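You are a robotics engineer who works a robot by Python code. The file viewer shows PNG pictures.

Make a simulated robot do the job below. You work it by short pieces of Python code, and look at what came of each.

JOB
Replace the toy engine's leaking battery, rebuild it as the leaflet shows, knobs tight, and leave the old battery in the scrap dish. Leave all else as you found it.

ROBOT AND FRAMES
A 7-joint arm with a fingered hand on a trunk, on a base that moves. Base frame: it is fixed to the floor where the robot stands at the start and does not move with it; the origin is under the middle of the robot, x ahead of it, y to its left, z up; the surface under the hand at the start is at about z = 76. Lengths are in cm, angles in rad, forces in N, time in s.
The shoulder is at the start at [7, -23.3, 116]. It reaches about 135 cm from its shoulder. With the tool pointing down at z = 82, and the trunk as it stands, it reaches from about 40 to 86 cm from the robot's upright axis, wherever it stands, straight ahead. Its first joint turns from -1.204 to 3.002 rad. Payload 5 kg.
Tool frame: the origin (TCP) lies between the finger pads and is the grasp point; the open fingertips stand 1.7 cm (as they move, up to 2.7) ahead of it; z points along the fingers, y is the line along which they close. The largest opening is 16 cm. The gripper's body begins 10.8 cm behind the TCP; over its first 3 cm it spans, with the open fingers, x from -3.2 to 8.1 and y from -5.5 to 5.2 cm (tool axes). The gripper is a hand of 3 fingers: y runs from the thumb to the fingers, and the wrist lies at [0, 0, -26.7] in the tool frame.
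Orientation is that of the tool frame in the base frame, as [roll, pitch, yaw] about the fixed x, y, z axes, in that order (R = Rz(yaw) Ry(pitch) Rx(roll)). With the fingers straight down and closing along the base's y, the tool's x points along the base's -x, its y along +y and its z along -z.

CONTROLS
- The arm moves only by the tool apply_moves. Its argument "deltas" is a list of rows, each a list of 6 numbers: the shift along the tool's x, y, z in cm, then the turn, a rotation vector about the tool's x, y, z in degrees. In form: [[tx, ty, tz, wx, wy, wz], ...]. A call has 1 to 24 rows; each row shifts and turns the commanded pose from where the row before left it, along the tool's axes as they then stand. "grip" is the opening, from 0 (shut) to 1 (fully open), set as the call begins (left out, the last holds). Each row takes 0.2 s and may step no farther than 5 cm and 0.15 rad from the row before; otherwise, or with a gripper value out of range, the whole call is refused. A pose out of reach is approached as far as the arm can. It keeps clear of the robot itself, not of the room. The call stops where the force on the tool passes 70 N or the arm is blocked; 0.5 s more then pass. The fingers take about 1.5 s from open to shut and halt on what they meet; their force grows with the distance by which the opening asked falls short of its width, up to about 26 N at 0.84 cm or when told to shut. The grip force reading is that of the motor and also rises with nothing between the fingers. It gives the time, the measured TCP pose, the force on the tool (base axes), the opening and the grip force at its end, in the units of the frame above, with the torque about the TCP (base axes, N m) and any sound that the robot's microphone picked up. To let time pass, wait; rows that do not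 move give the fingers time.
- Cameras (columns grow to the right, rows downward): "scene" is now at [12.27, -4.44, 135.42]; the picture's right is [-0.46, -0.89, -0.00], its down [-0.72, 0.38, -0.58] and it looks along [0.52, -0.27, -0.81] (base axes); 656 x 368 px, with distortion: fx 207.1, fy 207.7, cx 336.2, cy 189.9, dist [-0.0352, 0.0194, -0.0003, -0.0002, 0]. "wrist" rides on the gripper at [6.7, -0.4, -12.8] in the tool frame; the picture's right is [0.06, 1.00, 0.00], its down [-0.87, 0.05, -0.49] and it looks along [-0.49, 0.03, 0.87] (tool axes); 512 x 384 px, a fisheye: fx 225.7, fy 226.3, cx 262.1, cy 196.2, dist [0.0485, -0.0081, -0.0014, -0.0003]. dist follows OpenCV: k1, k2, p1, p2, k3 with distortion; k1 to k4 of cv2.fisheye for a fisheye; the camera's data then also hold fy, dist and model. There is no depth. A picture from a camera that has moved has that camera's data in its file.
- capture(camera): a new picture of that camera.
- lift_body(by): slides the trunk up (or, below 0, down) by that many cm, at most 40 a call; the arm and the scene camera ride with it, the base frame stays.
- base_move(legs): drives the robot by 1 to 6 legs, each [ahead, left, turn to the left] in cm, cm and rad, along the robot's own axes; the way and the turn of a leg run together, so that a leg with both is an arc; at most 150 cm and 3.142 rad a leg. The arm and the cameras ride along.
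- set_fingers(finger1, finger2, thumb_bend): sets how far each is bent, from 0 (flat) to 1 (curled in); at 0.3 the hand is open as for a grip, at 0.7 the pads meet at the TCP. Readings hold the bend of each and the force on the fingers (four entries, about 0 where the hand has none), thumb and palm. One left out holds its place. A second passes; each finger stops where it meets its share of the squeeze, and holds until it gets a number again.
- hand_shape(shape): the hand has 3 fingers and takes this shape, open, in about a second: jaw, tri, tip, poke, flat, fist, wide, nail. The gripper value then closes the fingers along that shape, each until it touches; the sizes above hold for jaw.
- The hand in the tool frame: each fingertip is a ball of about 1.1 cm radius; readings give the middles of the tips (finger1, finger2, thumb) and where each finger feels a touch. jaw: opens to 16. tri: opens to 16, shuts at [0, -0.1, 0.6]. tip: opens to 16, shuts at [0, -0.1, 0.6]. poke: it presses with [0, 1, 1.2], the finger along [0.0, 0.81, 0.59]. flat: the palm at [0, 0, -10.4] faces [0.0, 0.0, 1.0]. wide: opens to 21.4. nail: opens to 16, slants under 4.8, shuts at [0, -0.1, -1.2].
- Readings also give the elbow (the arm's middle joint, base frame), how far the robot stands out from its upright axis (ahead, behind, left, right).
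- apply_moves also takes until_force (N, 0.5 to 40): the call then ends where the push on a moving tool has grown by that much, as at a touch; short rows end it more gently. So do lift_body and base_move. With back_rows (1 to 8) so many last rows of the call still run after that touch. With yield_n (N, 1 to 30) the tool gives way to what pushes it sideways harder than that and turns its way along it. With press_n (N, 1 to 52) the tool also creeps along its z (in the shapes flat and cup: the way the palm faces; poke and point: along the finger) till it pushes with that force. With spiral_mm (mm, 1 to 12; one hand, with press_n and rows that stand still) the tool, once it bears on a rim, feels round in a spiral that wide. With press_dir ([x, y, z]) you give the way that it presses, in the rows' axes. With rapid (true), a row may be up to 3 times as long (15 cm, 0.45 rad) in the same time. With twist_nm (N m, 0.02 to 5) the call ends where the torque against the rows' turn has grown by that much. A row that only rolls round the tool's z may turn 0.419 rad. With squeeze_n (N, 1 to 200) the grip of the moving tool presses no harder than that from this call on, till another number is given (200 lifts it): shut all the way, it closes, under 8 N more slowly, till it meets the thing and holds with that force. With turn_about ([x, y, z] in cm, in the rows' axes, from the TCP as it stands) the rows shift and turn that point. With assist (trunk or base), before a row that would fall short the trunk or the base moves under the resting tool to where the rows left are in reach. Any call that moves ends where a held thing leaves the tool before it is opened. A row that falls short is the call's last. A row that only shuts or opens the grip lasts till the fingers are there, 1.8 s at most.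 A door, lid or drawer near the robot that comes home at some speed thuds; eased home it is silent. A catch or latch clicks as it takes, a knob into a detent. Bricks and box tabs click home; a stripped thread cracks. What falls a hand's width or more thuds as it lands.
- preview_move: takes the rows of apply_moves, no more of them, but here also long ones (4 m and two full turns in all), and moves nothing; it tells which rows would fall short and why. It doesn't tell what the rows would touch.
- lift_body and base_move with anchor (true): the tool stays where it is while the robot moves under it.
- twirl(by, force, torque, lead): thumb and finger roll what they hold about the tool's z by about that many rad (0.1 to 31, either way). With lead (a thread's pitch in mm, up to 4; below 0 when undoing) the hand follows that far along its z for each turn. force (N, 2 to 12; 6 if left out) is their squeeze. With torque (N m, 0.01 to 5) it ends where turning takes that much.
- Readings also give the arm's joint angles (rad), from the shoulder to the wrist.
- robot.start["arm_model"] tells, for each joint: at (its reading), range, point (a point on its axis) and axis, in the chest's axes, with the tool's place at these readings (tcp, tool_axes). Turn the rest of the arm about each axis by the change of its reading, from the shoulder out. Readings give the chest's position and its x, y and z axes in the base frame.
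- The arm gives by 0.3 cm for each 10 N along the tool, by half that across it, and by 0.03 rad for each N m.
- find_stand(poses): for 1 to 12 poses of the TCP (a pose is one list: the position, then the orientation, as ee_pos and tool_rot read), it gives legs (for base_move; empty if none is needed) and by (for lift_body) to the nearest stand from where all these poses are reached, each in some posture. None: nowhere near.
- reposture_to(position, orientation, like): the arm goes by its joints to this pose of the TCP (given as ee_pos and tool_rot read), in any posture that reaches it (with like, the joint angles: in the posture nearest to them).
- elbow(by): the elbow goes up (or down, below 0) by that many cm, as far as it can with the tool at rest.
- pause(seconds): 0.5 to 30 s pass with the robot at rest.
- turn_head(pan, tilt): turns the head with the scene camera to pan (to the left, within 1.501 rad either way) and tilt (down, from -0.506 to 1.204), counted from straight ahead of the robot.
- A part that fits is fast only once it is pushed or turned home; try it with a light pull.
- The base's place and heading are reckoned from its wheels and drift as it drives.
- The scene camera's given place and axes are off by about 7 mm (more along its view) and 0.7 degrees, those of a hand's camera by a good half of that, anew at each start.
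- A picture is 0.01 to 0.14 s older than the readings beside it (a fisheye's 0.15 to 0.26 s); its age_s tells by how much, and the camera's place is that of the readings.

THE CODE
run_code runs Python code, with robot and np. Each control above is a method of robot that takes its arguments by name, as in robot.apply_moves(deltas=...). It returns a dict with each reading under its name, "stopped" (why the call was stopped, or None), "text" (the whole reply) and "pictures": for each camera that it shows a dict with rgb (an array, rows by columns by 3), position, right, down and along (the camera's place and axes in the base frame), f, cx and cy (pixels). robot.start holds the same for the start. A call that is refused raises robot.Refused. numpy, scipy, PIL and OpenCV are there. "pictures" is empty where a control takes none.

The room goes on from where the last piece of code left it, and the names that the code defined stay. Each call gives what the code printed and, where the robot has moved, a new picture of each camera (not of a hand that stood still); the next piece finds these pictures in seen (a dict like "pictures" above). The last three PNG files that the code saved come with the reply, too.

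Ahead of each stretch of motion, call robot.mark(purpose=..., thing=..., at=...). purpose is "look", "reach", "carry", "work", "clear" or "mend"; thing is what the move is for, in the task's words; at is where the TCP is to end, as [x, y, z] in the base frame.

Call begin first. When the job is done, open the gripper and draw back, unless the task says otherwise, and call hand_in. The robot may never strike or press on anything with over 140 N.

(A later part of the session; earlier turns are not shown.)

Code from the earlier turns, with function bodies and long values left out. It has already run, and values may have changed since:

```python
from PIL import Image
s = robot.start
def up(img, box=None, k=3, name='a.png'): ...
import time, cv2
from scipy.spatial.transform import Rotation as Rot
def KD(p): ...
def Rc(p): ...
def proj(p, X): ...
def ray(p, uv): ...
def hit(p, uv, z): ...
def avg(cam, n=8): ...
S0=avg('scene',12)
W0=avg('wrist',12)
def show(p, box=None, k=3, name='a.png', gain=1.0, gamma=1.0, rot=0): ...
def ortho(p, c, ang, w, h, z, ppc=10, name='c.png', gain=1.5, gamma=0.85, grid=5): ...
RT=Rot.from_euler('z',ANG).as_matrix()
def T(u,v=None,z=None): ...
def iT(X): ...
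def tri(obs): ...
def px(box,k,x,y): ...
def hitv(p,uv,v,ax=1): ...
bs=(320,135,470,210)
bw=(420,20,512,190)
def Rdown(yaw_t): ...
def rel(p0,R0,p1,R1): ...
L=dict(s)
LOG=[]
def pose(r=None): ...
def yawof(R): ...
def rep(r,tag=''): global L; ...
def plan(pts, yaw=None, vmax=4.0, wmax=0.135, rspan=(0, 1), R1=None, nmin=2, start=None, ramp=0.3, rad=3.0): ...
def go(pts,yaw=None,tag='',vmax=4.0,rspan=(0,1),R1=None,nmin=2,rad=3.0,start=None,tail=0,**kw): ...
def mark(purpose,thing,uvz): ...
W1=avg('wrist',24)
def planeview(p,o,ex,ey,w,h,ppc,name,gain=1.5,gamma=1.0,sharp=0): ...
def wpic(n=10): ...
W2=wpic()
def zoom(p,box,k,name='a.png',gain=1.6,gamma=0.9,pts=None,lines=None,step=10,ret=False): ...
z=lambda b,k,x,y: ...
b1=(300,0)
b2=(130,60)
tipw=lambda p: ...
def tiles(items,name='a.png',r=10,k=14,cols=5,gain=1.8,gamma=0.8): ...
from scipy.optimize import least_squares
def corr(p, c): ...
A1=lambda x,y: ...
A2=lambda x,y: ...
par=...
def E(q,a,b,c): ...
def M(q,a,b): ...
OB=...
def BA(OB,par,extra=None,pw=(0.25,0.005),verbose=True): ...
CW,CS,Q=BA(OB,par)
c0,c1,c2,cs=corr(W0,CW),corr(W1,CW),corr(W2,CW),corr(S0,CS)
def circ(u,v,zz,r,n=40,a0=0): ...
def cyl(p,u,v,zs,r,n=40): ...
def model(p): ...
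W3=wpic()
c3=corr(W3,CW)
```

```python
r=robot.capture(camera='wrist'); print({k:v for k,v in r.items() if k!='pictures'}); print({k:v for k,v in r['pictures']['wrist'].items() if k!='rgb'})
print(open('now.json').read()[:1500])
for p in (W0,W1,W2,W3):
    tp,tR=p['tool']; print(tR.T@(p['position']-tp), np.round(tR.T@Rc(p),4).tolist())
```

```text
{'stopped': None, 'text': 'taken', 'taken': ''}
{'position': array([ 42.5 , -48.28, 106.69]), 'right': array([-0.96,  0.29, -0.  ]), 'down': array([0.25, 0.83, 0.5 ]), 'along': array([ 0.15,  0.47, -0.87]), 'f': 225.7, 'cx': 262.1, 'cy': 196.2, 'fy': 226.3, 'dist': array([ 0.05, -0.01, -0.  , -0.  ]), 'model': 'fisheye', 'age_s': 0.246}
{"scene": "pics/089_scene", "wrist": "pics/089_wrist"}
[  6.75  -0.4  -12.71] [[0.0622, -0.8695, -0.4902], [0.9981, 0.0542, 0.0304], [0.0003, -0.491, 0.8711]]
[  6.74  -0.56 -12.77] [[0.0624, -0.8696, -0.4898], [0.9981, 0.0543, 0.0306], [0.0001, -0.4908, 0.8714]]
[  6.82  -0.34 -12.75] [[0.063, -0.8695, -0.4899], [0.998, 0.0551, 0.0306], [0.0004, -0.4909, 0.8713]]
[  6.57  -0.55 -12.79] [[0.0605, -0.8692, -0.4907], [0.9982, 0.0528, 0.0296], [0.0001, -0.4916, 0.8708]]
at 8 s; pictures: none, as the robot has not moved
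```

```python
A3=lambda x,y:z((170,90),6,x,y)
for i,xy in {0:(808,151),1:(345,113),2:(343,697),3:(725,718),4:(783,69),5:(356,40),6:(326,835),7:(712,860)}.items(): OB[i][1].append((W3,A3(*xy)))
WS=[W0,W1,W2,W3]
for p in WS: p['raw']=(p['position'].copy(),Rc(p).copy())
CAMP=np.array([6.72,-0.42,-12.76]); CAMR=Rot.from_matrix(np.array([p['tool'][1].T@p['raw'][1] for p in WS])).mean().as_matrix()
def setpose(p,w):
    tp,tR=p['tool']; p['position']=w*(tp+tR@CAMP)+(1-w)*p['raw'][0]
for w in (0,0.5,1):
    for p in WS: setpose(p,w)
    print('w',w); CW,CS,Q=BA(OB,par)
```

```text
w 0
wrist [ 0.01 -0.42 -0.45] [-0.76 -0.42  0.19] sd [0.1  0.21 0.31] [0.16 0.15 0.19]
scene [-0.53 -0.44  0.59] [-0.27 -0.24  0.36]
{'eu': (4.902, 0.14), 'ev': (-12.58, 0.11), 'ea': (-0.003, 0.0), 'rl': (4.363, 0.04), 'rw': (2.966, 0.03), 'rz': (89.53, 0.38), 'cu': (4.306, 0.07), 'cw': (4.177, 0.05), 'cz': (79.653, 0.4), 'tu': (-9.29, 0.1), 'tw': (3.704, 0.05), 'tz': (86.927, 0.39), 'chu': (-16.496, 0.15), 'chz': (91.087, 0.39), 'mL': (-40.451, 0.43), 'mR': (35.084, 0.13), 'mF': (-22.684, 0.2), 'mB': (23.652, 0.21), 'mz': (76.621, 0.44), 'ma': (-0.004, 0.0), 'lRu': (37.133, 0.19), 'lRv': (25.302, 0.29), 'lRz': (75.808, 0.6), 'lLu': (-5.0, 30.0), 'lLv': (25.0, 30.0)}
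[[-0.3, 0.4], [-0.8, 0.7], [0.5, -0.0], [0.6, -1.2], [0.4, -0.8], [-0.6, 1.3], [-0.5, -0.1], [0.0, -0.2], [-0.1, -0.0], [-0.9, 0.0], [-0.0, -0.2], [0.4, -0.3], [-0.1, 0.2], [-0.7, 0.4], [-0.4, -0.1], [0.8, -0.1], [-0.3, 0.2], [-0.6, 1.0], [0.2, -0.4], [0.5, -0.3], [-0.6, 0.3], [0.6, -0.3], [-0.0, 0.1], [-0.3, 0.1], [0.3, 0.2], [0.8, 0.1], [0.2, -0.1], [-0.8, 0.3], [1.1, -0.5], [0.3, 0.0], [-1.2, -0.2], [0.1, 0.2], [-0.3, 0.3], [0.4, -0.2], [0.4, 0.3], [-0.1, -0.2], [0.7, -0.1], [-0.3, -0.3], [-0.2, 0.1], [0.1, 0.3], [-0.2, -0.2], [-0.1, 0.3], [0.2, -0.4]]
w 0.5
wrist [-0.01 -0.15 -0.2 ] [-0.45 -0.18  0.01] sd [0.09 0.17 0.23] [0.15 0.14 0.18]
scene [-0.75 -0.13  0.44] [-0.35 -0.32  0.15]
{'eu': (4.628, 0.13), 'ev': (-12.686, 0.1), 'ea': (0.001, 0.0), 'rl': (4.396, 0.04), 'rw': (2.993, 0.03), 'rz': (89.22, 0.3), 'cu': (4.418, 0.06), 'cw': (4.181, 0.04), 'cz': (79.505, 0.32), 'tu': (-9.336, 0.1), 'tw': (3.732, 0.04), 'tz': (86.595, 0.31), 'chu': (-16.594, 0.15), 'chz': (90.793, 0.31), 'mL': (-40.965, 0.41), 'mR': (35.012, 0.12), 'mF': (-22.835, 0.18), 'mB': (23.741, 0.21), 'mz': (76.189, 0.36), 'ma': (0.001, 0.0), 'lRu': (36.959, 0.18), 'lRv': (25.593, 0.28), 'lRz': (75.335, 0.54), 'lLu': (-5.0, 30.0), 'lLv': (25.0, 30.0)}
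[[-0.3, 0.5], [-0.2, 0.2], [0.6, 0.1], [0.2, -0.9], [0.5, -0.8], [-0.1, 0.7], [-0.5, -0.1], [-0.2, 0.1], [-0.0, 0.0], [-0.6, -0.3], [-0.1, -0.2], [0.1, -0.1], [-0.2, 0.3], [-0.2, 0.1], [-0.4, -0.1], [0.4, 0.1], [-0.2, 0.2], [-0.2, 0.7], [0.1, -0.4], [0.2, -0.1], [-0.3, -0.1], [0.4, -0.1], [-0.1, 0.1], [-0.1, -0.1], [0.3, 0.1], [0.5, 0.3], [0.0, -0.0], [-0.4, 0.1], [0.8, -0.2], [0.2, -0.1], [-0.9, -0.1], [0.0, 0.2], [-0.2, 0.2], [0.3, -0.2], [0.5, 0.3], [-0.0, 0.1], [0.3, -0.2], [-0.2, -0.2], [-0.2, 0.0], [0.0, 0.3], [-0.2, -0.3], [-0.1, 0.2], [0.2, -0.3]]
w 1
wrist [-0.04  0.11  0.03] [-0.18  0.05 -0.18] sd [0.09 0.16 0.21] [0.14 0.14 0.18]
scene [-0.98  0.19  0.24] [-0.42 -0.4  -0.05]
{'eu': (4.355, 0.13), 'ev': (-12.79, 0.1), 'ea': (0.005, 0.0), 'rl': (4.429, 0.04), 'rw': (3.022, 0.03), 'rz': (88.925, 0.28), 'cu': (4.525, 0.06), 'cw': (4.187, 0.04), 'cz': (79.361, 0.3), 'tu': (-9.387, 0.1), 'tw': (3.759, 0.04), 'tz': (86.281, 0.29), 'chu': (-16.699, 0.15), 'chz': (90.521, 0.29), 'mL': (-41.497, 0.41), 'mR': (34.928, 0.12), 'mF': (-23.002, 0.18), 'mB': (23.832, 0.21), 'mz': (75.804, 0.34), 'ma': (0.006, 0.0), 'lRu': (36.785, 0.18), 'lRv': (25.898, 0.27), 'lRz': (74.87, 0.53), 'lLu': (-5.0, 30.0), 'lLv': (25.0, 30.0)}
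[[-0.3, 0.7], [0.4, -0.3], [0.6, 0.2], [-0.2, -0.5], [0.5, -0.7], [0.5, 0.2], [-0.5, -0.1], [-0.5, 0.5], [-0.0, 0.1], [-0.2, -0.6], [-0.1, -0.2], [-0.3, 0.1], [-0.3, 0.3], [0.4, -0.2], [-0.5, 0.0], [0.1, 0.3], [-0.1, 0.1], [0.1, 0.4], [0.1, -0.4], [-0.2, 0.1], [0.1, -0.5], [0.1, 0.1], [-0.1, 0.1], [0.2, -0.3], [0.2, 0.1], [0.1, 0.5], [-0.2, -0.0], [-0.1, -0.1], [0.4, -0.0], [0.2, -0.1], [-0.5, -0.0], [-0.1, 0.2], [-0.1, 0.1], [0.2, -0.1], [0.5, 0.2], [0.1, 0.4], [-0.0, -0.3], [-0.1, -0.1], [-0.3, -0.0], [-0.0, 0.2], [-0.1, -0.3], [-0.1, 0.2], [0.1, -0.2]]
at 8 s; pictures: none, as the robot has not moved
```

```python
for p in WS: setpose(p,0.7)
CW,CS,Q=BA(OB,par,verbose=False); print(CW,Q['eu'],Q['ev'],Q['rz'])
def wpic(n=8):
    p=avg('wrist',n); p['tool']=pose(); p['tips']=np.array(L['fingertips']); p['raw']=(p['position'].copy(),Rc(p).copy()); setpose(p,0.7); return p
time.sleep(2)
W3b=wpic(4); show(W3b,None,2,'a.png',1.6,0.85)
```

```text
[-0.02 -0.05 -0.11 -0.01 -0.   -0.  ] 4.518750375800254 -12.727465092447524 89.09979109013743
at 8 s; pictures: a.png
```

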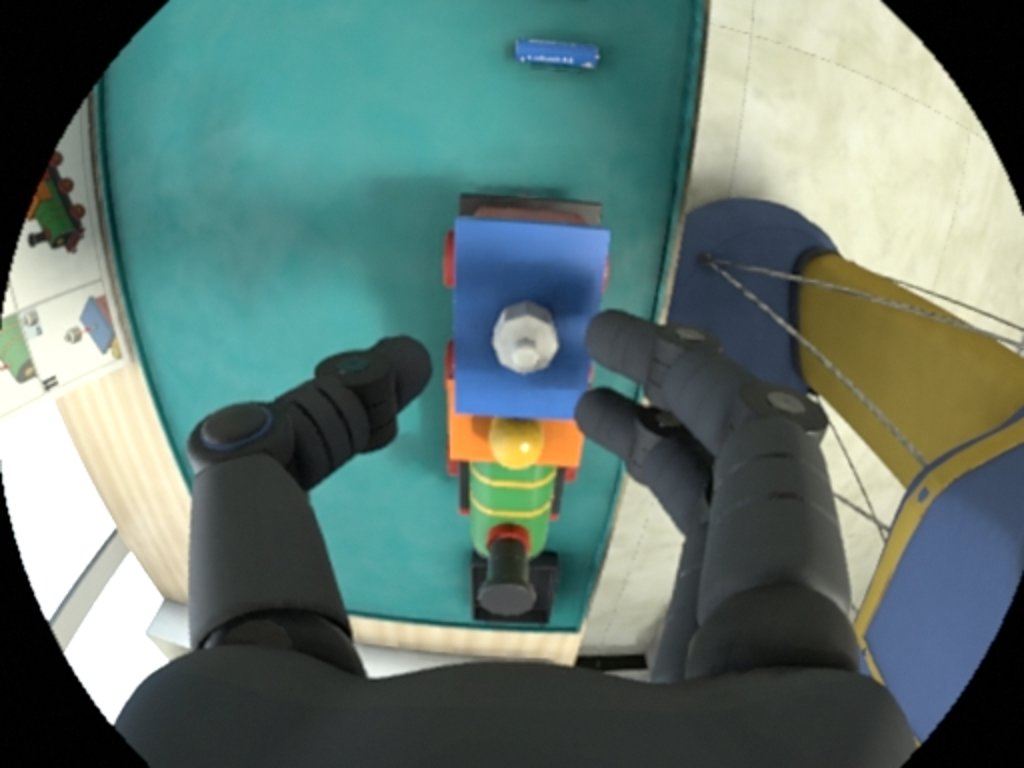

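```python
go([(4.52,-12.73,91.6),(4.52,-12.73,90.4)],yaw=0,tag='down',grip=0.205,vmax=0.45,until_force=2.0)
W4=wpic(4); c4=corr(W4,CW)
zoom(W4,(170,90,360,280),6,'a.png',lines=cyl(c4,4.52,-12.73,[89.1,90.9],1.25,8),pts=proj(c4,tipw(W4)))
print(L['bend'],L['joint angles'],L['chest position'], iT(W4['raw'][0]-W4['tool'][1]@CAMP))
```

```text
down t 10.1 uvz [  4.38 -12.81  91.59] yaw -0.001 tilt [-0.006, -0.001] F [-1.6 -0.3  0.5] tq [0.02, 0.01, -0.01] gap 3.45 gf 0.1 stop stopped in row 9: the force on the tool changed by as much as was asked; the commanded pose now lies on the row's line, as far along as the tool got
    finger forces: [0.2, 0.0, 0.0, 0.0, 0.0, 0.0]
    fingertips: [[1.45, 2.75, 0.55], [-1.45, 2.69, 0.58], [0.03, -2.93, 0.5]]
    joints allow a turn about the tool's z of: [2.967, -2.793]
    stopped in row 9: the force on the tool changed by as much as was asked; the commanded pose now lies on the row's line, as far along as the tool got
[0.62, 0.62, 0.61] [-0.215, 2.175, 0.192, 2.503, -1.047, 0.288, -0.07] [0.27, -0.66, 115.95] [  4.29 -12.64  91.74]
at 10 s; pictures: scene, wrist, a.png
```

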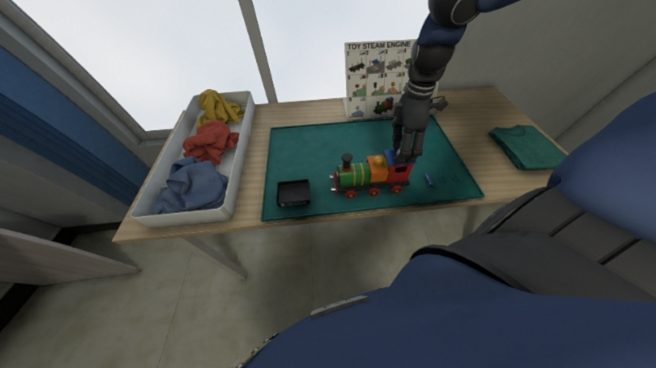

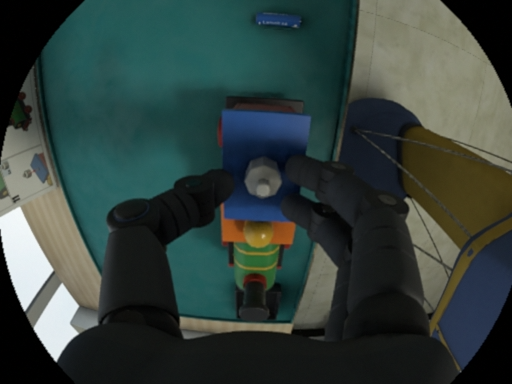

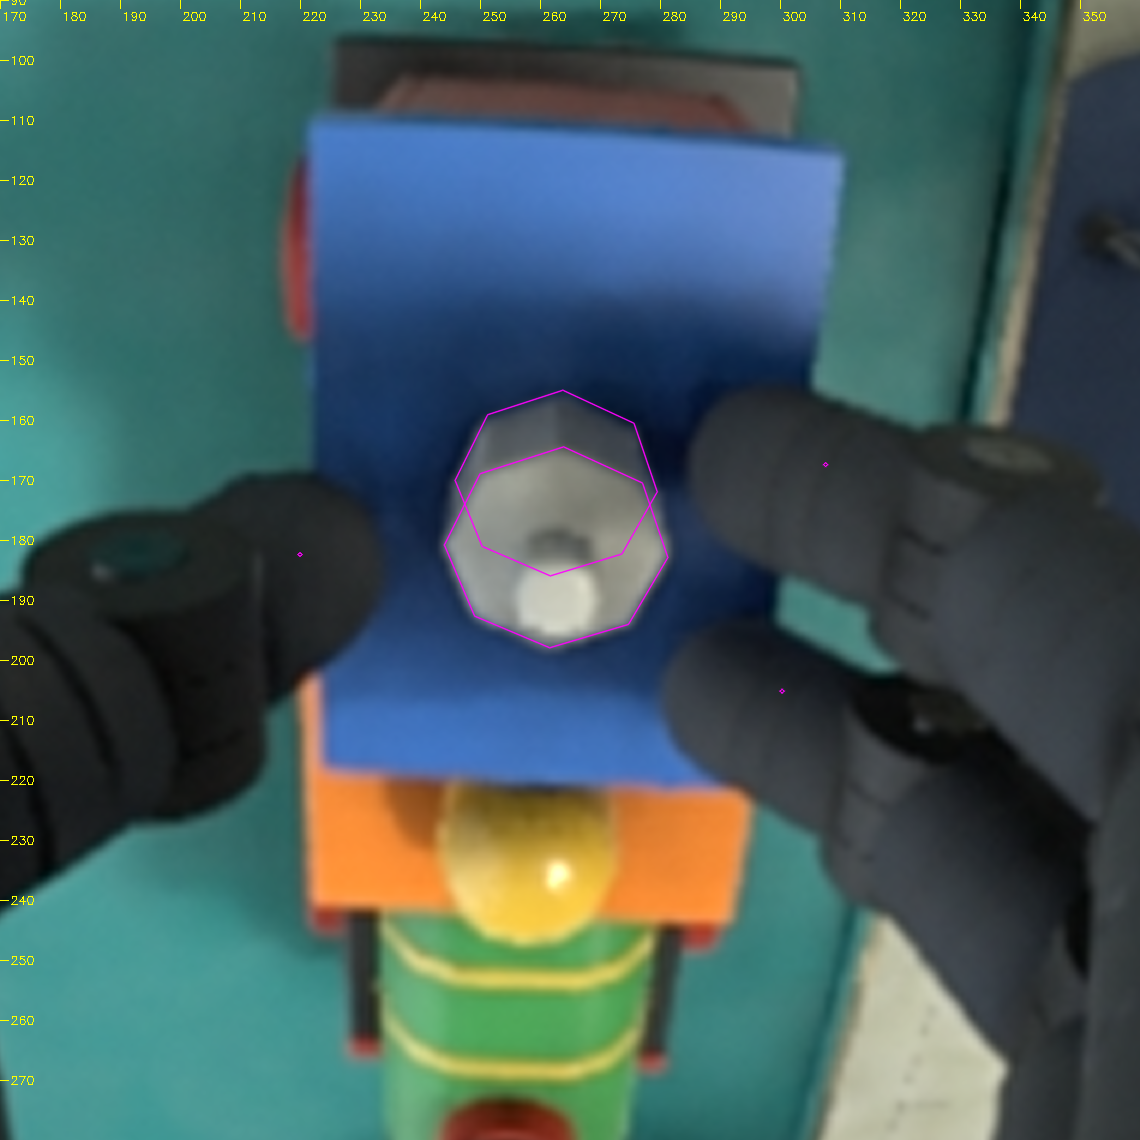

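```python
def prev(pts,yaws):
    rows=[];pp,RR=pose()
    for q,y in zip(pts,np.broadcast_to(yaws,len(pts))):
        rows.append([float(x) for x in rel(pp,RR,T(q),Rdown(y))]); pp,RR=T(q),Rdown(y)
    print(robot.preview_move(deltas=rows)['text'].split('fingertips')[0])
prev([(4.5,-12.7,90.8),(4.5,-12.7,87),(4.5,-12.7,99),(-2.3,-12.7,95),(-2.3,-12.7,88),(-2.3,-12.7,84),(-7,-12.7,92),(-7,-12.7,88),(-7,-12.7,84),(-7,-12.7,80),(-7,-15,80),(-12,-12.7,90),(-12,-12.7,86),(-12,-12.7,95)],0)
prev([(-7,-12.7,95),(-20,-12.7,90),(-31,-12.7,85),(-31,-12.7,79)],0)
prev([(-7,-12.7,95),(-20,-12.7,90),(-31,-12.7,85),(-31,-12.7,79)],[0,-0.5,-1,-1.2])
prev([(-7,-12.7,95),(-20,0,90),(-20,0,78),(-20,12,78),(0,14,78),(20,10,78),(19,-13,78)],[0]*6+[1.57])
prev([(19,-13,90),(19,-13,78)],[-1,-1.57])
def poses(pts,yaw=0): return [[float(x) for x in list(T(q))+list(Rot.from_matrix(Rdown(yaw)).as_euler('xyz'))] for q in pts]
print(robot.find_stand(poses=poses([(4.5,-12.7,90.8),(-2.3,-12.7,88),(-7,-15,80),(-31,-12.7,79),(19,-13,78),(10,8,78)]))['text'])
```

```text
every row is in reach

would fall short: row 3, 4 (row 3: joint 1, 2 at its end (1 is at the shoulder); short by 2.2 cm and 0.0 rad; another posture of the arm reaches the last pose; with assist the robot looks for a place from which the rows are in reach)

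would fall short: row 3, 4 (row 3: joint 1, 2 at its end (1 is at the shoulder); short by 2.2 cm and 0.087 rad; another posture of the arm reaches the last pose; with assist the robot looks for a place from which the rows are in reach)

every row is in reach

every row is in reach

legs: []
by: 0.0
at 10 s; pictures: scene, wrist
```

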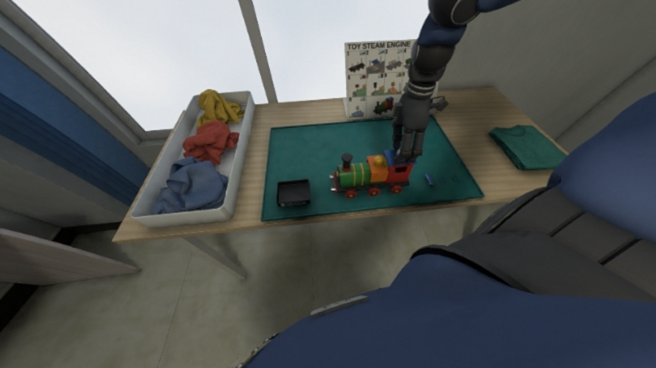

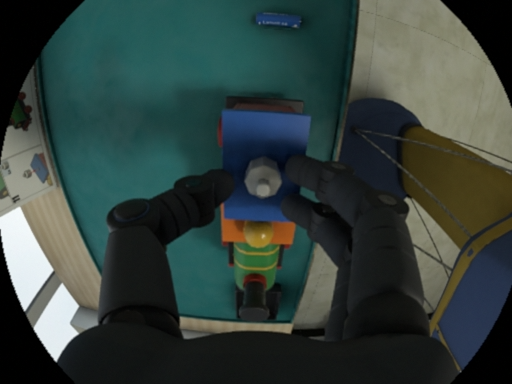

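```python
AM=s['arm_model']; at=np.array(AM['at']); PT=np.array(AM['point']); AX=np.array(AM['axis']); RG=np.array(AM['range'])
def fk(q):
    R=np.eye(3); t=np.zeros(3)
    for i in range(7):
        Ri=Rot.from_rotvec(AX[i]/np.linalg.norm(AX[i])*(q[i]-at[i])).as_matrix()
        t=R@(PT[i]-Ri@PT[i])+t; R=R@Ri
    return R@np.array(AM['tcp'])+t, R@np.array(AM['tool_axes']).T
cp=np.array(L['chest position']); cR=np.array(L['chest axes']).T
p,R=fk(np.array(L['joint angles'])); print(iT(cp+cR@p), iT(L['ee_pos']))
def ik(uvz,yaw,q0,dz=0,dxy=(0,0)):
    c=cp+np.array([dxy[0],dxy[1],dz])
    def res(q):
        p,R=fk(q); return np.r_[(c+cR@p-T(uvz))*10, Rot.from_matrix((cR@R).T@Rdown(yaw)).as_rotvec()*300,(q-q0)*0.5]
    o=least_squares(res,np.clip(q0,RG[:,0]+0.011,RG[:,1]-0.011),bounds=(RG[:,0]+0.01,RG[:,1]-0.01)); return o.x,np.linalg.norm(res(o.x)[:3])/10
q0=np.array(L['joint angles'])
for dz in (0,20):
    print('dz',dz); q=q0
    for t in [(4.5,-12.7,90.8),(-2.3,-12.7,95),(-2.3,-12.7,88),(-7,-12.7,88),(-7,-15,80),(-12,-12.7,90),(-20,-12.7,88),(-31,-12.7,79)]:
        q,e=ik(t,0,q,dz); print(t,q,round(e,2))
```

```text
[  3.94 -13.21  92.07] [  4.38 -12.81  91.59]
dz 0
(4.5, -12.7, 90.8) [-0.23  2.16  0.18  2.49 -1.05  0.26 -0.09] 0.0
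(-2.3, -12.7, 95) [-0.31  2.3   0.35  2.48 -0.97  0.36  0.07] 0.0
(-2.3, -12.7, 88) [-0.46  2.29  0.33  2.49 -0.92  0.19  0.07] 0.0
(-7, -12.7, 88) [-0.55  2.39  0.42  2.48 -0.86  0.2   0.17] 0.0
(-7, -15, 80) [-0.67  2.56  0.25  2.5  -0.61 -0.01  0.2 ] 0.05
(-12, -12.7, 90) [-0.53  2.56  0.42  2.46 -0.72  0.26  0.27] 0.0
(-20, -12.7, 88) [-0.77  2.56  0.73  2.39 -0.89  0.23  0.39] 0.0
(-31, -12.7, 79) [-1.14  2.56  1.01  2.27 -1.03  0.07  0.4 ] 2.33
dz 20
(4.5, -12.7, 90.8) [-0.77  2.14  0.2   2.41 -0.83 -0.16 -0.15] 0.0
(-2.3, -12.7, 95) [-0.79  2.29  0.33  2.44 -0.82 -0.09  0.04] 0.0
(-2.3, -12.7, 88) [-0.97  2.31  0.34  2.38 -0.75 -0.2   0.  ] 0.0
(-7, -12.7, 88) [-1.02  2.41  0.41  2.37 -0.74 -0.19  0.11] 0.0
(-7, -15, 80) [-1.14  2.56  0.27  2.33 -0.5  -0.31  0.09] 0.48
(-12, -12.7, 90) [-0.99  2.56  0.43  2.37 -0.68 -0.14  0.22] 0.0
(-20, -12.7, 88) [-1.14  2.56  0.66  2.3  -0.81 -0.13  0.29] 1.13
(-31, -12.7, 79) [-1.14  2.56  0.56  2.24 -0.53 -0.12  0.18] 10.78
at 10 s; pictures: none, as the robot has not moved
```

```python
ROB=np.array(L['robot x, y, heading']); print(iT([ROB[0],ROB[1],0]))
def ik2(uvz,yaw,q0,du=0,dv=0,dh=0,dz=0,wm=0.0):
    Rh=Rot.from_euler('z',dh).as_matrix(); c=cp+RT@np.array([du,dv,dz]); cRR=Rh@cR
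    mid=RG.mean(1); half=(RG[:,1]-RG[:,0])/2
    def res(q):
        p,R=fk(q); return np.r_[(c+cRR@p-T(uvz))*10, Rot.from_matrix((cRR@R).T@Rdown(yaw)).as_rotvec()*300,(q-q0)*0.5, wm*np.maximum(0,np.abs(q-mid)-(half-0.35))]
    o=least_squares(res,np.clip(q0,RG[:,0]+0.011,RG[:,1]-0.011),bounds=(RG[:,0]+0.01,RG[:,1]-0.01)); return o.x,np.linalg.norm(res(o.x)[:3])/10
TP=[((4.5,-12.7,91),0),((4.5,-12.7,100),0),((15,3,78),0),((-2.3,-12.7,88),0),((-7,-14,80),0),((-12,-12.7,90),0),((-31,-12.7,80),0),((-15,3,78),0),((19,-13,78),-1.57)]
for st in [(0,0,0,0),(0,0,0,20),(-15,0,0,0),(-15,-6,0,0),(-20,-6,0,0),(-20,0,-0.2,0),(-20,0,-0.2,10),(-10,-10,0,0),(-15,0,0,15)]:
    q=q0; out=[]
    for t,y in TP:
        q,e=ik2(t,y,q,*st,wm=3); m=np.minimum(q-RG[:,0],RG[:,1]-q); out.append('%.2f(j%d)%s'%(m.min(),m.argmin()+1,'!' if e>0.3 else ''))
    print(st,out)
```

```text
[-18.72 -69.3    0.  ]
(0, 0, 0, 0) ['0.02(j4)', '0.05(j4)', '0.43(j4)', '0.02(j4)', '0.03(j4)', '0.06(j4)', '0.01(j1)!', '0.14(j2)', '0.12(j4)']
(0, 0, 0, 20) ['0.10(j4)', '0.04(j4)', '0.15(j1)', '0.13(j4)', '0.01(j2)!', '0.09(j1)', '0.01(j1)!', '0.01(j1)!', '0.30(j4)']
(-15, 0, 0, 0) ['0.11(j4)', '0.14(j4)', '0.46(j5)', '0.06(j4)', '0.03(j4)', '0.02(j4)', '0.11(j4)', '0.34(j1)', '0.29(j4)']
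(-15, -6, 0, 0) ['0.23(j4)', '0.26(j4)', '0.52(j2)', '0.19(j4)', '0.15(j4)', '0.15(j4)', '0.14(j2)', '0.30(j1)', '0.35(j2)']
(-20, -6, 0, 0) ['0.28(j4)', '0.31(j4)', '0.54(j5)', '0.22(j4)', '0.18(j4)', '0.17(j4)', '0.20(j4)', '0.35(j1)', '0.37(j2)']
(-20, 0, -0.2, 0) ['0.22(j4)', '0.24(j4)', '0.40(j2)', '0.16(j4)', '0.12(j4)', '0.11(j4)', '0.02(j2)', '0.20(j1)', '0.40(j4)']
(-20, 0, -0.2, 10) ['0.23(j4)', '0.22(j4)', '0.33(j1)', '0.18(j4)', '0.18(j4)', '0.13(j4)', '0.01(j1)!', '0.07(j1)', '0.45(j4)']
(-10, -10, 0, 0) ['0.29(j4)', '0.31(j4)', '0.44(j2)', '0.25(j4)', '0.23(j4)', '0.24(j4)', '0.06(j2)', '0.21(j1)', '0.41(j4)']
(-15, 0, 0, 15) ['0.15(j4)', '0.11(j4)', '0.23(j5)', '0.01(j5)', '0.16(j4)', '0.07(j4)', '0.23(j4)', '0.35(j3)', '0.31(j5)']
at 10 s; pictures: none, as the robot has not moved
```

```python
def H(p,R): M=np.eye(4); M[:3,:3]=R; M[:3,3]=p; return M
tg=[((15,9,106),-1.0),((6,-12,101),0),((4.72,-12.72,94),0),((4.52,-12.73,91.6),0)]
C=H(np.mean([s['ee_pos'],LOG[0][1]['ee_pos']],0),Rot.from_euler('xyz',[np.pi,0,np.pi]).as_matrix())
for i,(q,y) in enumerate(tg):
    C=C@np.linalg.inv(H(*pose(LOG[i][1])))@H(T(q),Rdown(y))
    p,R=pose(LOG[i+1][1]); W=[W1,W2,W3,W4][i]
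    print('cmd',iT(C[:3,3]),'%.4f'%yawof(C[:3,:3]),np.round(RT.T@C[:3,2],4).tolist(),'| err',iT(p)-iT(C[:3,3]),np.round(Rot.from_matrix(C[:3,:3].T@R).as_rotvec(),4).tolist(),'cam',iT(W['raw'][0]-R@CAMP)-iT(C[:3,3]))
ortho(cs,(20,30),-np.pi/2,160,140,0,7,'a.png',2.0,0.8,10);
```

```text
cmd [ 14.99   8.98 105.96] -0.9994 [0.0011, 0.0015, -1.0] | err [-0.07 -0.05  0.26] [0.0028, -0.0003, 0.002] cam [0.06 0.01 0.27]
cmd [  6.1  -11.98 100.8 ] 0.0020 [-0.0022, -0.0018, -1.0] | err [ 0.09 -0.03  0.1 ] [-0.0008, 0.0042, 0.0034] cam [ 0.19 -0.11  0.09]
cmd [  4.61 -12.69  93.9 ] 0.0034 [-0.0042, 0.0008, -1.0] | err [ 0.15 -0.13  0.03] [0.0018, -0.0008, -0.0042] cam [0.01 0.   0.06]
cmd [  4.37 -12.61  91.57] -0.0042 [0.0008, -0.0018, -1.0] | err [ 0.01 -0.21  0.02] [0.0012, -0.0068, -0.0028] cam [-0.08 -0.04  0.17]
at 10 s; pictures: a.png
```

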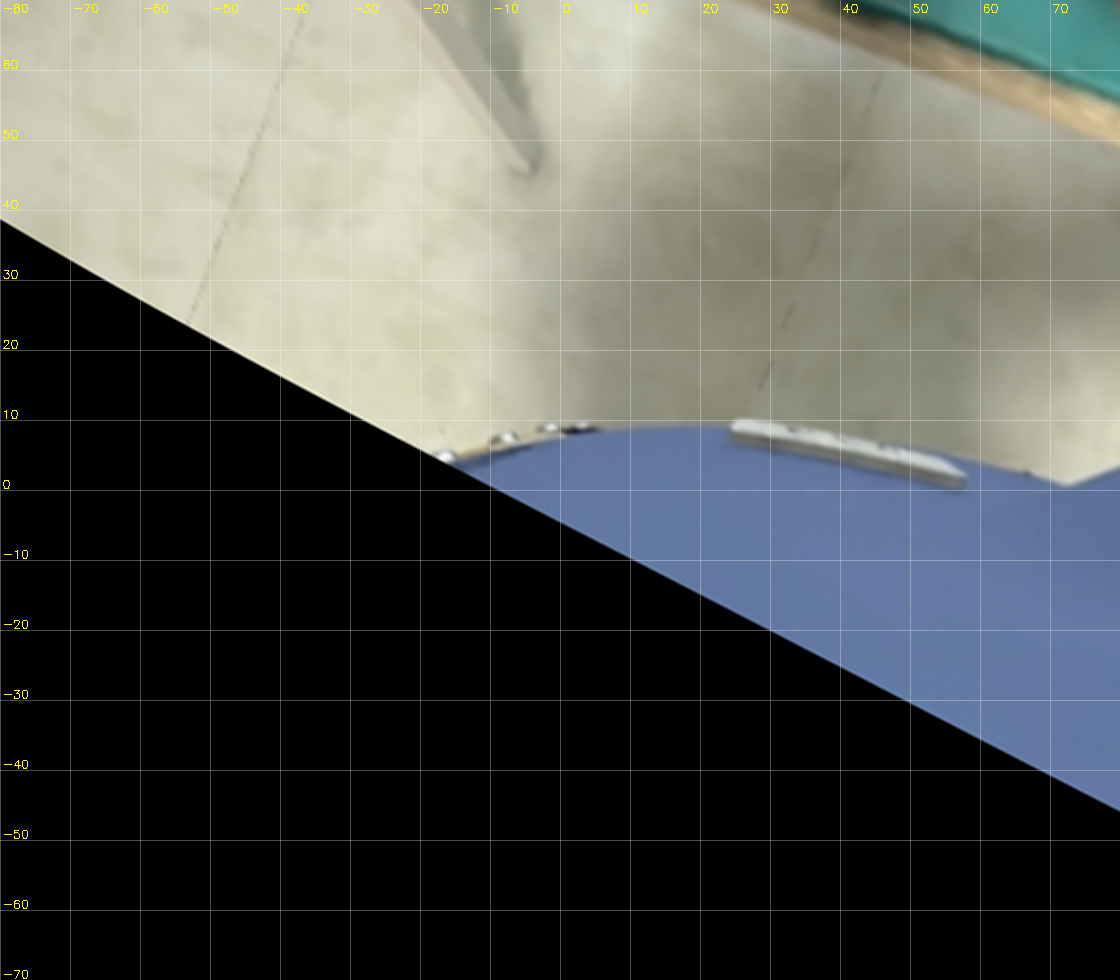

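```python
def cpose(): return C[:3,3].copy(), C[:3,:3].copy()
def stepH(row): return H(np.array(row[:3],float),Rot.from_rotvec(np.radians(row[3:])).as_matrix())
import re
def run(rows,tag='',**kw):
    global C
    while rows:
        chunk=rows[:24]; rows=rows[24:]
        r=rep(robot.apply_moves(deltas=chunk,**kw),tag)
        Cs=[C]
        for row in chunk: Cs.append(Cs[-1]@stepH(row))
        if r['stopped']:
            pm,_=pose(r); best=None
            m=re.search(r'row (\d+)',r['stopped']); k=int(m.group(1)) if m else len(chunk)
            for i in range(max(0,k-3),min(k,len(chunk))):
                for f in np.linspace(0,1,41):
                    Ck=Cs[i]@stepH(np.array(chunk[i])*f); d=np.linalg.norm(Ck[:3,3]-pm)
                    if best is None or d<best[0]: best=(d,Ck)
            C=best[1]; break
        C=Cs[-1]
    print('    cmd',iT(C[:3,3]),'yaw %.3f'%yawof(C[:3,:3]),'err',iT(r['ee_pos'])-iT(C[:3,3]),'q',r['joint angles'])
    return r
def go(pts,yaw=None,tag='',vmax=4.0,rspan=(0,1),R1=None,nmin=2,rad=3.0,tail=0,ramp=0.3,**kw):
    return run(plan(pts,yaw,vmax=vmax,rspan=rspan,R1=R1,nmin=nmin,rad=rad,start=cpose(),ramp=ramp)+[[0]*6]*tail,tag,**kw)
def rep(r,tag=''):
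    global L
    L=r; LOG.append((tag,{k:v for k,v in r.items() if k!='pictures'}))
    p,R=pose(r)
    print(tag,'t',r['t'],'uvz',iT(p),'yaw %.3f'%yawof(R),'tilt',np.round(RT.T@R[:,2],3)[:2].tolist(),'F',np.round(np.array(r['ft_force'])@RT,1),'tq',r['wrist_torque'],'gap',r['finger_gap'],'gf',r['grip_force'])
    known=('t:','ee_pos','tool_rot','ft_force','wrist_torque','finger_gap','grip_force','shape','bend','joint angles','elbow','trunk travel','robot x','stands out','chest','head pan','joints allow')
    for l in r['text'].split('\n'):
        if not l.startswith(known): print('   ',l)
    return r
go([(4.58,-12.66,91.2),(4.58,-12.66,90.3)],yaw=0,tag='down',vmax=0.25,rad=0.1,until_force=3.5);
```

```text
down t 11.1 uvz [  4.4  -12.79  91.69] yaw -0.003 tilt [0.001, -0.004] F [ 0.1  0.5 -0.4] tq [0.01, -0.02, -0.04] gap 3.45 gf 0.1
    finger forces: [0.0, 0.0, 0.0, 0.0, 0.0, 0.0]
    fingertips: [[1.45, 2.75, 0.55], [-1.45, 2.69, 0.58], [0.03, -2.93, 0.5]]
    stopped in row 3: the force on the tool changed by as much as was asked; the commanded pose now lies on the row's line, as far along as the tool got
    cmd [  4.37 -12.61  91.57] yaw -0.004 err [ 0.03 -0.19  0.12] q [-0.218, 2.18, 0.194, 2.503, -1.049, 0.29, -0.066]
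at 11 s; pictures: scene, wrist
```

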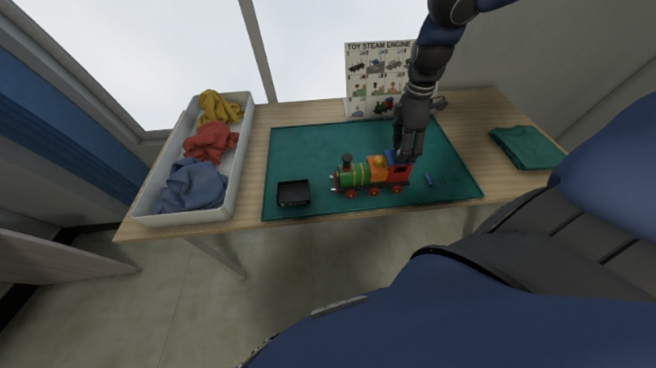

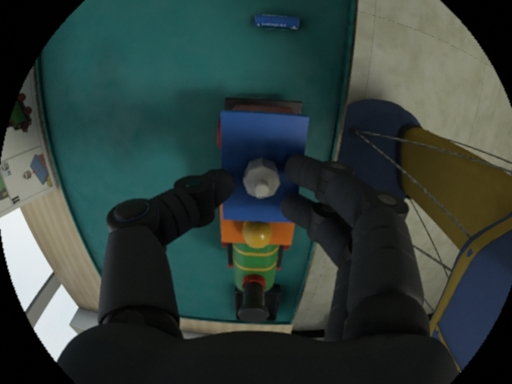

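```python
for i,xy in {0:(845,153),1:(308,117),2:(322,768),4:(802,63),5:(333,37),6:(310,908),7:(733,922)}.items(): OB[i][1].append((W4,A3(*xy)))
OB.append((lambda q:E(q,0,0,q['wz']),[(W1,A1(706,420)),(W2,A2(385,585)),(W3,A3(552,492)),(W4,A3(556,548))]))
par['wz']=91
TIPS=[(W2,2,(137,179.5)),(W2,0,(382,175)),(W4,2,(217,184)),(W4,0,(299,169)),(W4,1,(295,208))]
def extra(q,x):
    r=[(q['rz']-89.75)/0.12]
    for p,i,uv in TIPS:
        pp=dict(p); pp['position']=p['tool'][0]+p['tool'][1]@CAMP
        e=proj(corr(pp,x[:6]),tipw(p)[i])-uv; r+=[e[0]/6,e[1]/1.5]
    return r
CW,CS,Q=BA(OB,par,extra,pw=(0.35,0.006))
print(np.round(extra(Q,np.r_[CW,CS]),2))
```

```text
wrist [ 0.01 -0.12 -0.42] [-0.46 -0.11 -0.14] sd [0.08 0.06 0.11] [0.12 0.11 0.16]
scene [-0.46 -0.32  0.4 ] [-0.35 -0.36  0.02]
{'eu': (4.771, 0.07), 'ev': (-12.722, 0.09), 'ea': (0.004, 0.0), 'rl': (4.353, 0.03), 'rw': (2.969, 0.02), 'rz': (89.607, 0.13), 'cu': (4.351, 0.05), 'cw': (4.189, 0.04), 'cz': (79.784, 0.2), 'tu': (-9.309, 0.09), 'tw': (3.717, 0.03), 'tz': (86.931, 0.17), 'chu': (-16.527, 0.14), 'chz': (91.151, 0.18), 'mL': (-40.663, 0.33), 'mR': (35.009, 0.11), 'mF': (-22.831, 0.17), 'mB': (23.521, 0.18), 'mz': (76.582, 0.23), 'ma': (0.004, 0.0), 'lRu': (36.929, 0.17), 'lRv': (25.602, 0.27), 'lRz': (75.465, 0.49), 'lLu': (-5.0, 30.0), 'lLv': (25.0, 30.0), 'wz': (91.26, 0.14)}
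[[-0.2, 0.6], [-0.0, 0.1], [0.5, -0.0], [0.0, -0.4], [-0.0, -0.6], [0.6, -0.8], [0.2, 0.6], [-0.5, -0.1], [-0.5, 0.5], [0.0, -0.1], [-0.1, -0.2], [-0.3, -0.6], [0.0, -0.2], [-0.2, 0.2], [-0.1, 0.0], [-0.2, 0.2], [0.0, -0.2], [-0.3, -0.1], [0.2, 0.5], [-0.3, 0.3], [0.0, 0.6], [0.2, 0.0], [0.2, 0.2], [0.2, -0.1], [-0.2, -0.2], [0.0, 0.1], [0.4, -0.5], [-0.2, 0.1], [0.0, -0.3], [0.2, 0.2], [0.2, 0.5], [0.4, -0.5], [-0.1, -0.1], [-0.3, -0.1], [0.6, 0.0], [0.2, 0.6], [0.2, -0.0], [-0.7, -0.1], [0.0, 0.2], [-0.1, 0.3], [0.1, -0.3], [0.4, 0.4], [0.0, -0.0], [0.2, -0.2], [-0.2, -0.2], [-0.2, 0.1], [-0.0, 0.3], [-0.2, -0.3], [-0.1, 0.3], [0.2, -0.3], [-0.7, -0.2], [0.1, -0.3], [0.1, 0.3], [-0.3, 0.3]]
[-1.19  0.02 -0.2   0.9  -0.21  0.44 -0.24  1.1   0.05  0.59 -1.33]
at 11 s; pictures: none, as the robot has not moved
```

```python
go([(4.8,-12.6,91.55)],yaw=0,tag='centre')
Wa=wpic(4)
mark('work','whistle knob: unscrew',(4.8,-12.7,92))
r=rep(robot.twirl(by=-6.28,force=7,lead=-1.5),'twirl')
W5=wpic(4); c5=corr(W5,CW)
a=zoom(Wa,(200,120,330,250),5,ret=True,lines=cyl(corr(Wa,CW),4.77,-12.72,[89.6,91.3],1.23,8)); b=zoom(W5,(200,120,330,250),5,ret=True,lines=cyl(c5,4.77,-12.72,[89.6,91.3],1.23,8))
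Image.fromarray(np.hstack([a,b])).save('a.png')
```

```text
centre t 12.5 uvz [  4.83 -12.75  91.78] yaw -0.003 tilt [0.001, -0.005] F [-1.3 -0.4  4.6] tq [0.08, 0.1, -0.02] gap 3.45 gf 0.1
    finger forces: [0.9, 3.5, 0.0, 0.0, 0.0, 0.0]
    fingertips: [[1.45, 2.75, 0.55], [-1.45, 2.69, 0.58], [0.03, -2.93, 0.5]]
    touch: [[1.44, 2.51, 1.81], [-1.51, 2.51, 1.85], -]
    cmd [  4.8  -12.6   91.55] yaw 0.000 err [ 0.03 -0.15  0.23] q [-0.206, 2.171, 0.18, 2.499, -1.056, 0.29, -0.082]
twirl t 47.4 uvz [  4.8  -12.91  91.89] yaw 0.007 tilt [-0.006, 0.003] F [-0.1  0.1 -0.1] tq [0.0, -0.01, 0.0] gap 2.73 gf 0.1
    mean force: [-0.25, -0.63, 0.4]
    finger forces: [0.0, 0.2, 0.1, 0.0, 0.0, 0.0]
    fingertips: [[1.43, 2.52, 0.63], [-1.52, 2.37, 0.66], [-0.04, -2.5, 0.48]]
    fingers rolled: -6.283
    strokes: 4
at 47 s; pictures: scene, wrist, a.png
```

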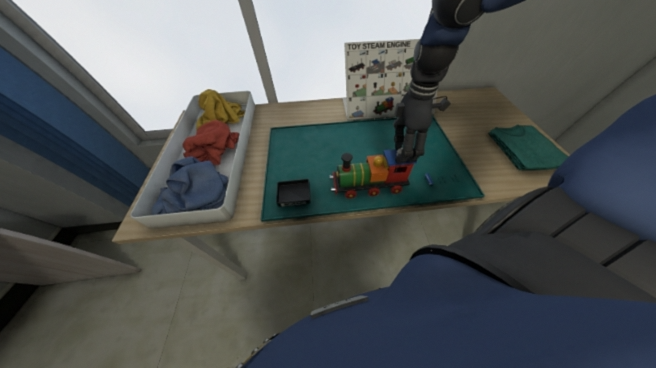

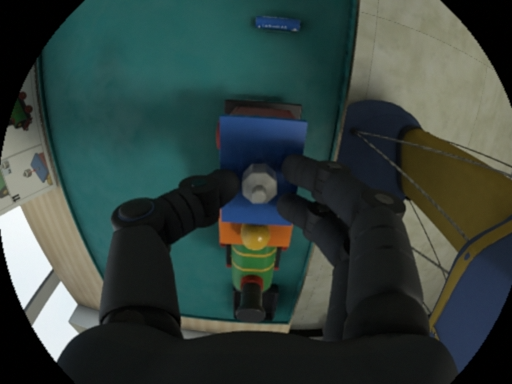

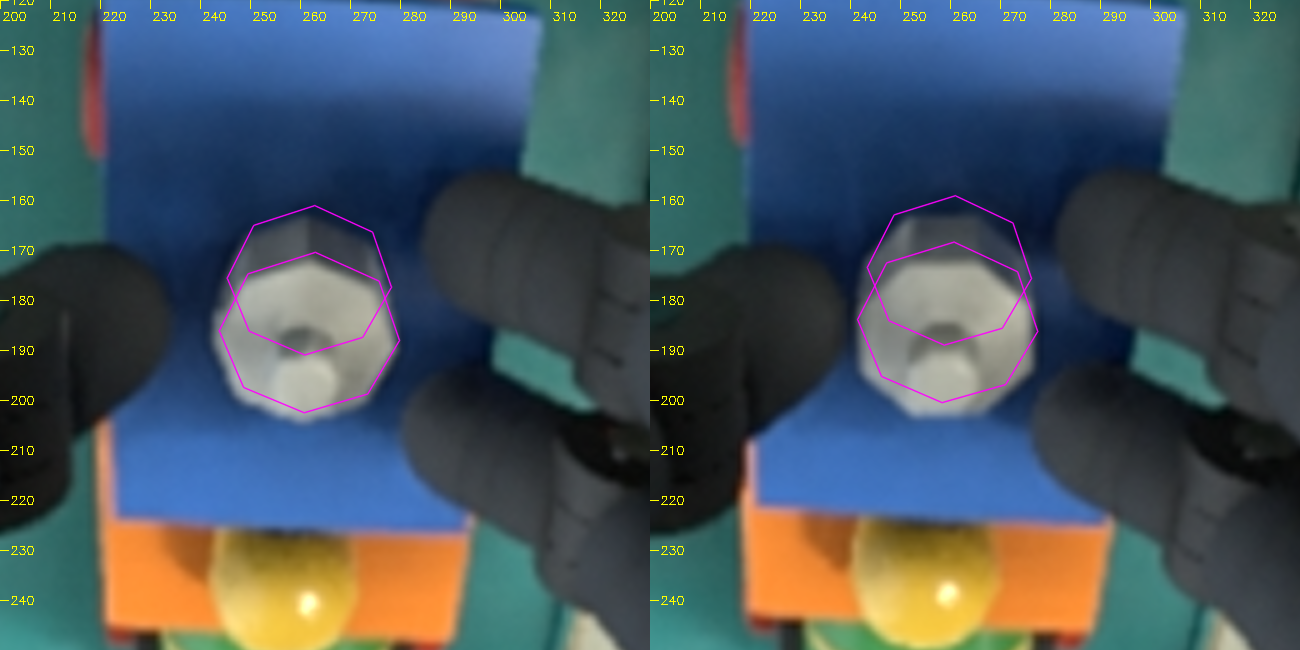

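```python
r=rep(robot.twirl(by=-31,force=6,lead=-1.5),'twirl')
W6=wpic(4); c6=corr(W6,CW)
a=zoom(W5,(200,120,330,250),5,ret=True); b=zoom(W6,(200,120,330,250),5,ret=True)
Image.fromarray(np.hstack([a,b])).save('a.png'); print(r['text'])
```

```text
twirl t 106.3 uvz [  4.81 -12.95  92.74] yaw 2.467 tilt [-0.006, -0.01] F [ 0.4 -0.4  0.8] tq [0.03, -0.01, 0.04] gap 1.21 gf 6.1
    finger forces: [3.5, 2.9, 0.0, 0.0, 5.1, 0.0]
    fingertips: [[1.52, 1.43, 0.67], [-1.5, 1.38, 0.64], [0.0, -2.1, 0.51]]
    touch: [[0.98, 0.69, 0.64], [-0.78, 0.79, 0.61], [-0.05, -1.19, 0.32]]
    fingers rolled: -15.01
    strokes: 6
    stopped: it has come off its thread and is still held
t: 106.3
ee_pos: [44.18, -41.89, 92.74]
tool_rot: [-3.13, 0.002, 0.532]
ft_force: [-0.5, -0.2, 0.8]
wrist_torque: [0.03, -0.01, 0.04]
finger_gap: 1.21
grip_force: 6.1
shape: tip
bend: [0.68, 0.68, 0.65]
finger forces: [3.5, 2.9, 0.0, 0.0, 5.1, 0.0]
fingertips: [[1.52, 1.43, 0.67], [-1.5, 1.38, 0.64], [0.0, -2.1, 0.51]]
touch: [[0.98, 0.69, 0.64], [-0.78, 0.79, 0.61], [-0.05, -1.19, 0.32]]
joint angles: [-0.18, 2.162, 0.187, 2.501, -1.072, 0.321, -2.552]
elbow: [16.29, -69.69, 146.75]
trunk travel left (down, up): [-55.1, 38.9]
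robot x, y, heading: [-0.1, 0.15, -0.001]
stands out: [52.1, 28.0, 28.0, 80.3]
chest position: [0.26, -0.67, 115.96]
chest axes: [[1.0, 0.0, -0.0021], [0.0, 1.0, 0.0051], [0.0021, -0.0051, 1.0]]
head pan, tilt: [-0.48, 0.942]
fingers rolled: -15.01
strokes: 6
stopped: it has come off its thread and is still held
at 106 s; pictures: scene, wrist, a.png
```

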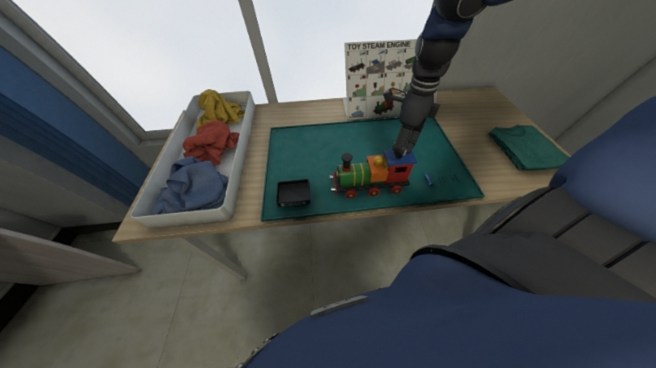

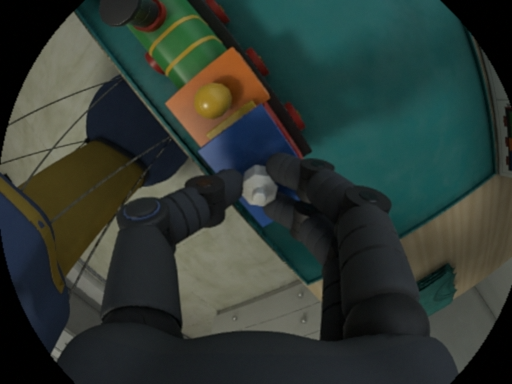

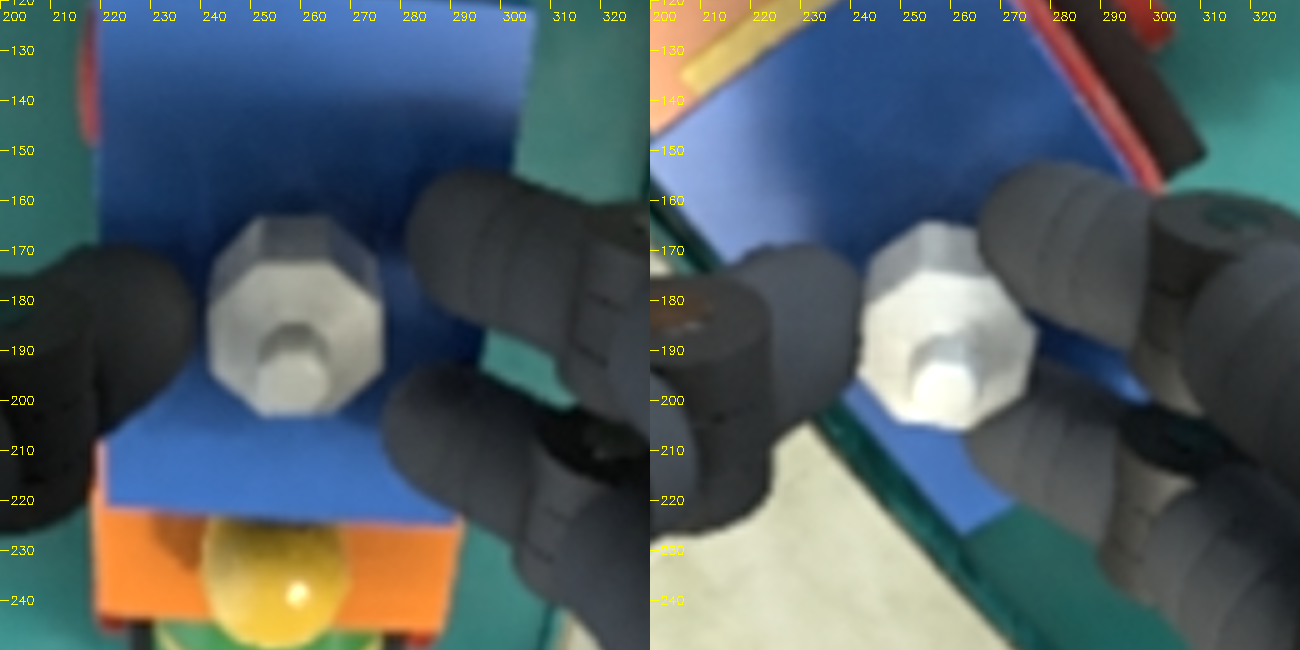

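```python
W6=wpic(10); zoom(W6,(90,0,330,240),5,'a.png',1.8,0.85)
print(iT(W6['raw'][0]-W6['tool'][1]@CAMP))
```

```text
[  4.79 -13.05  92.76]
at 106 s; pictures: a.png
```

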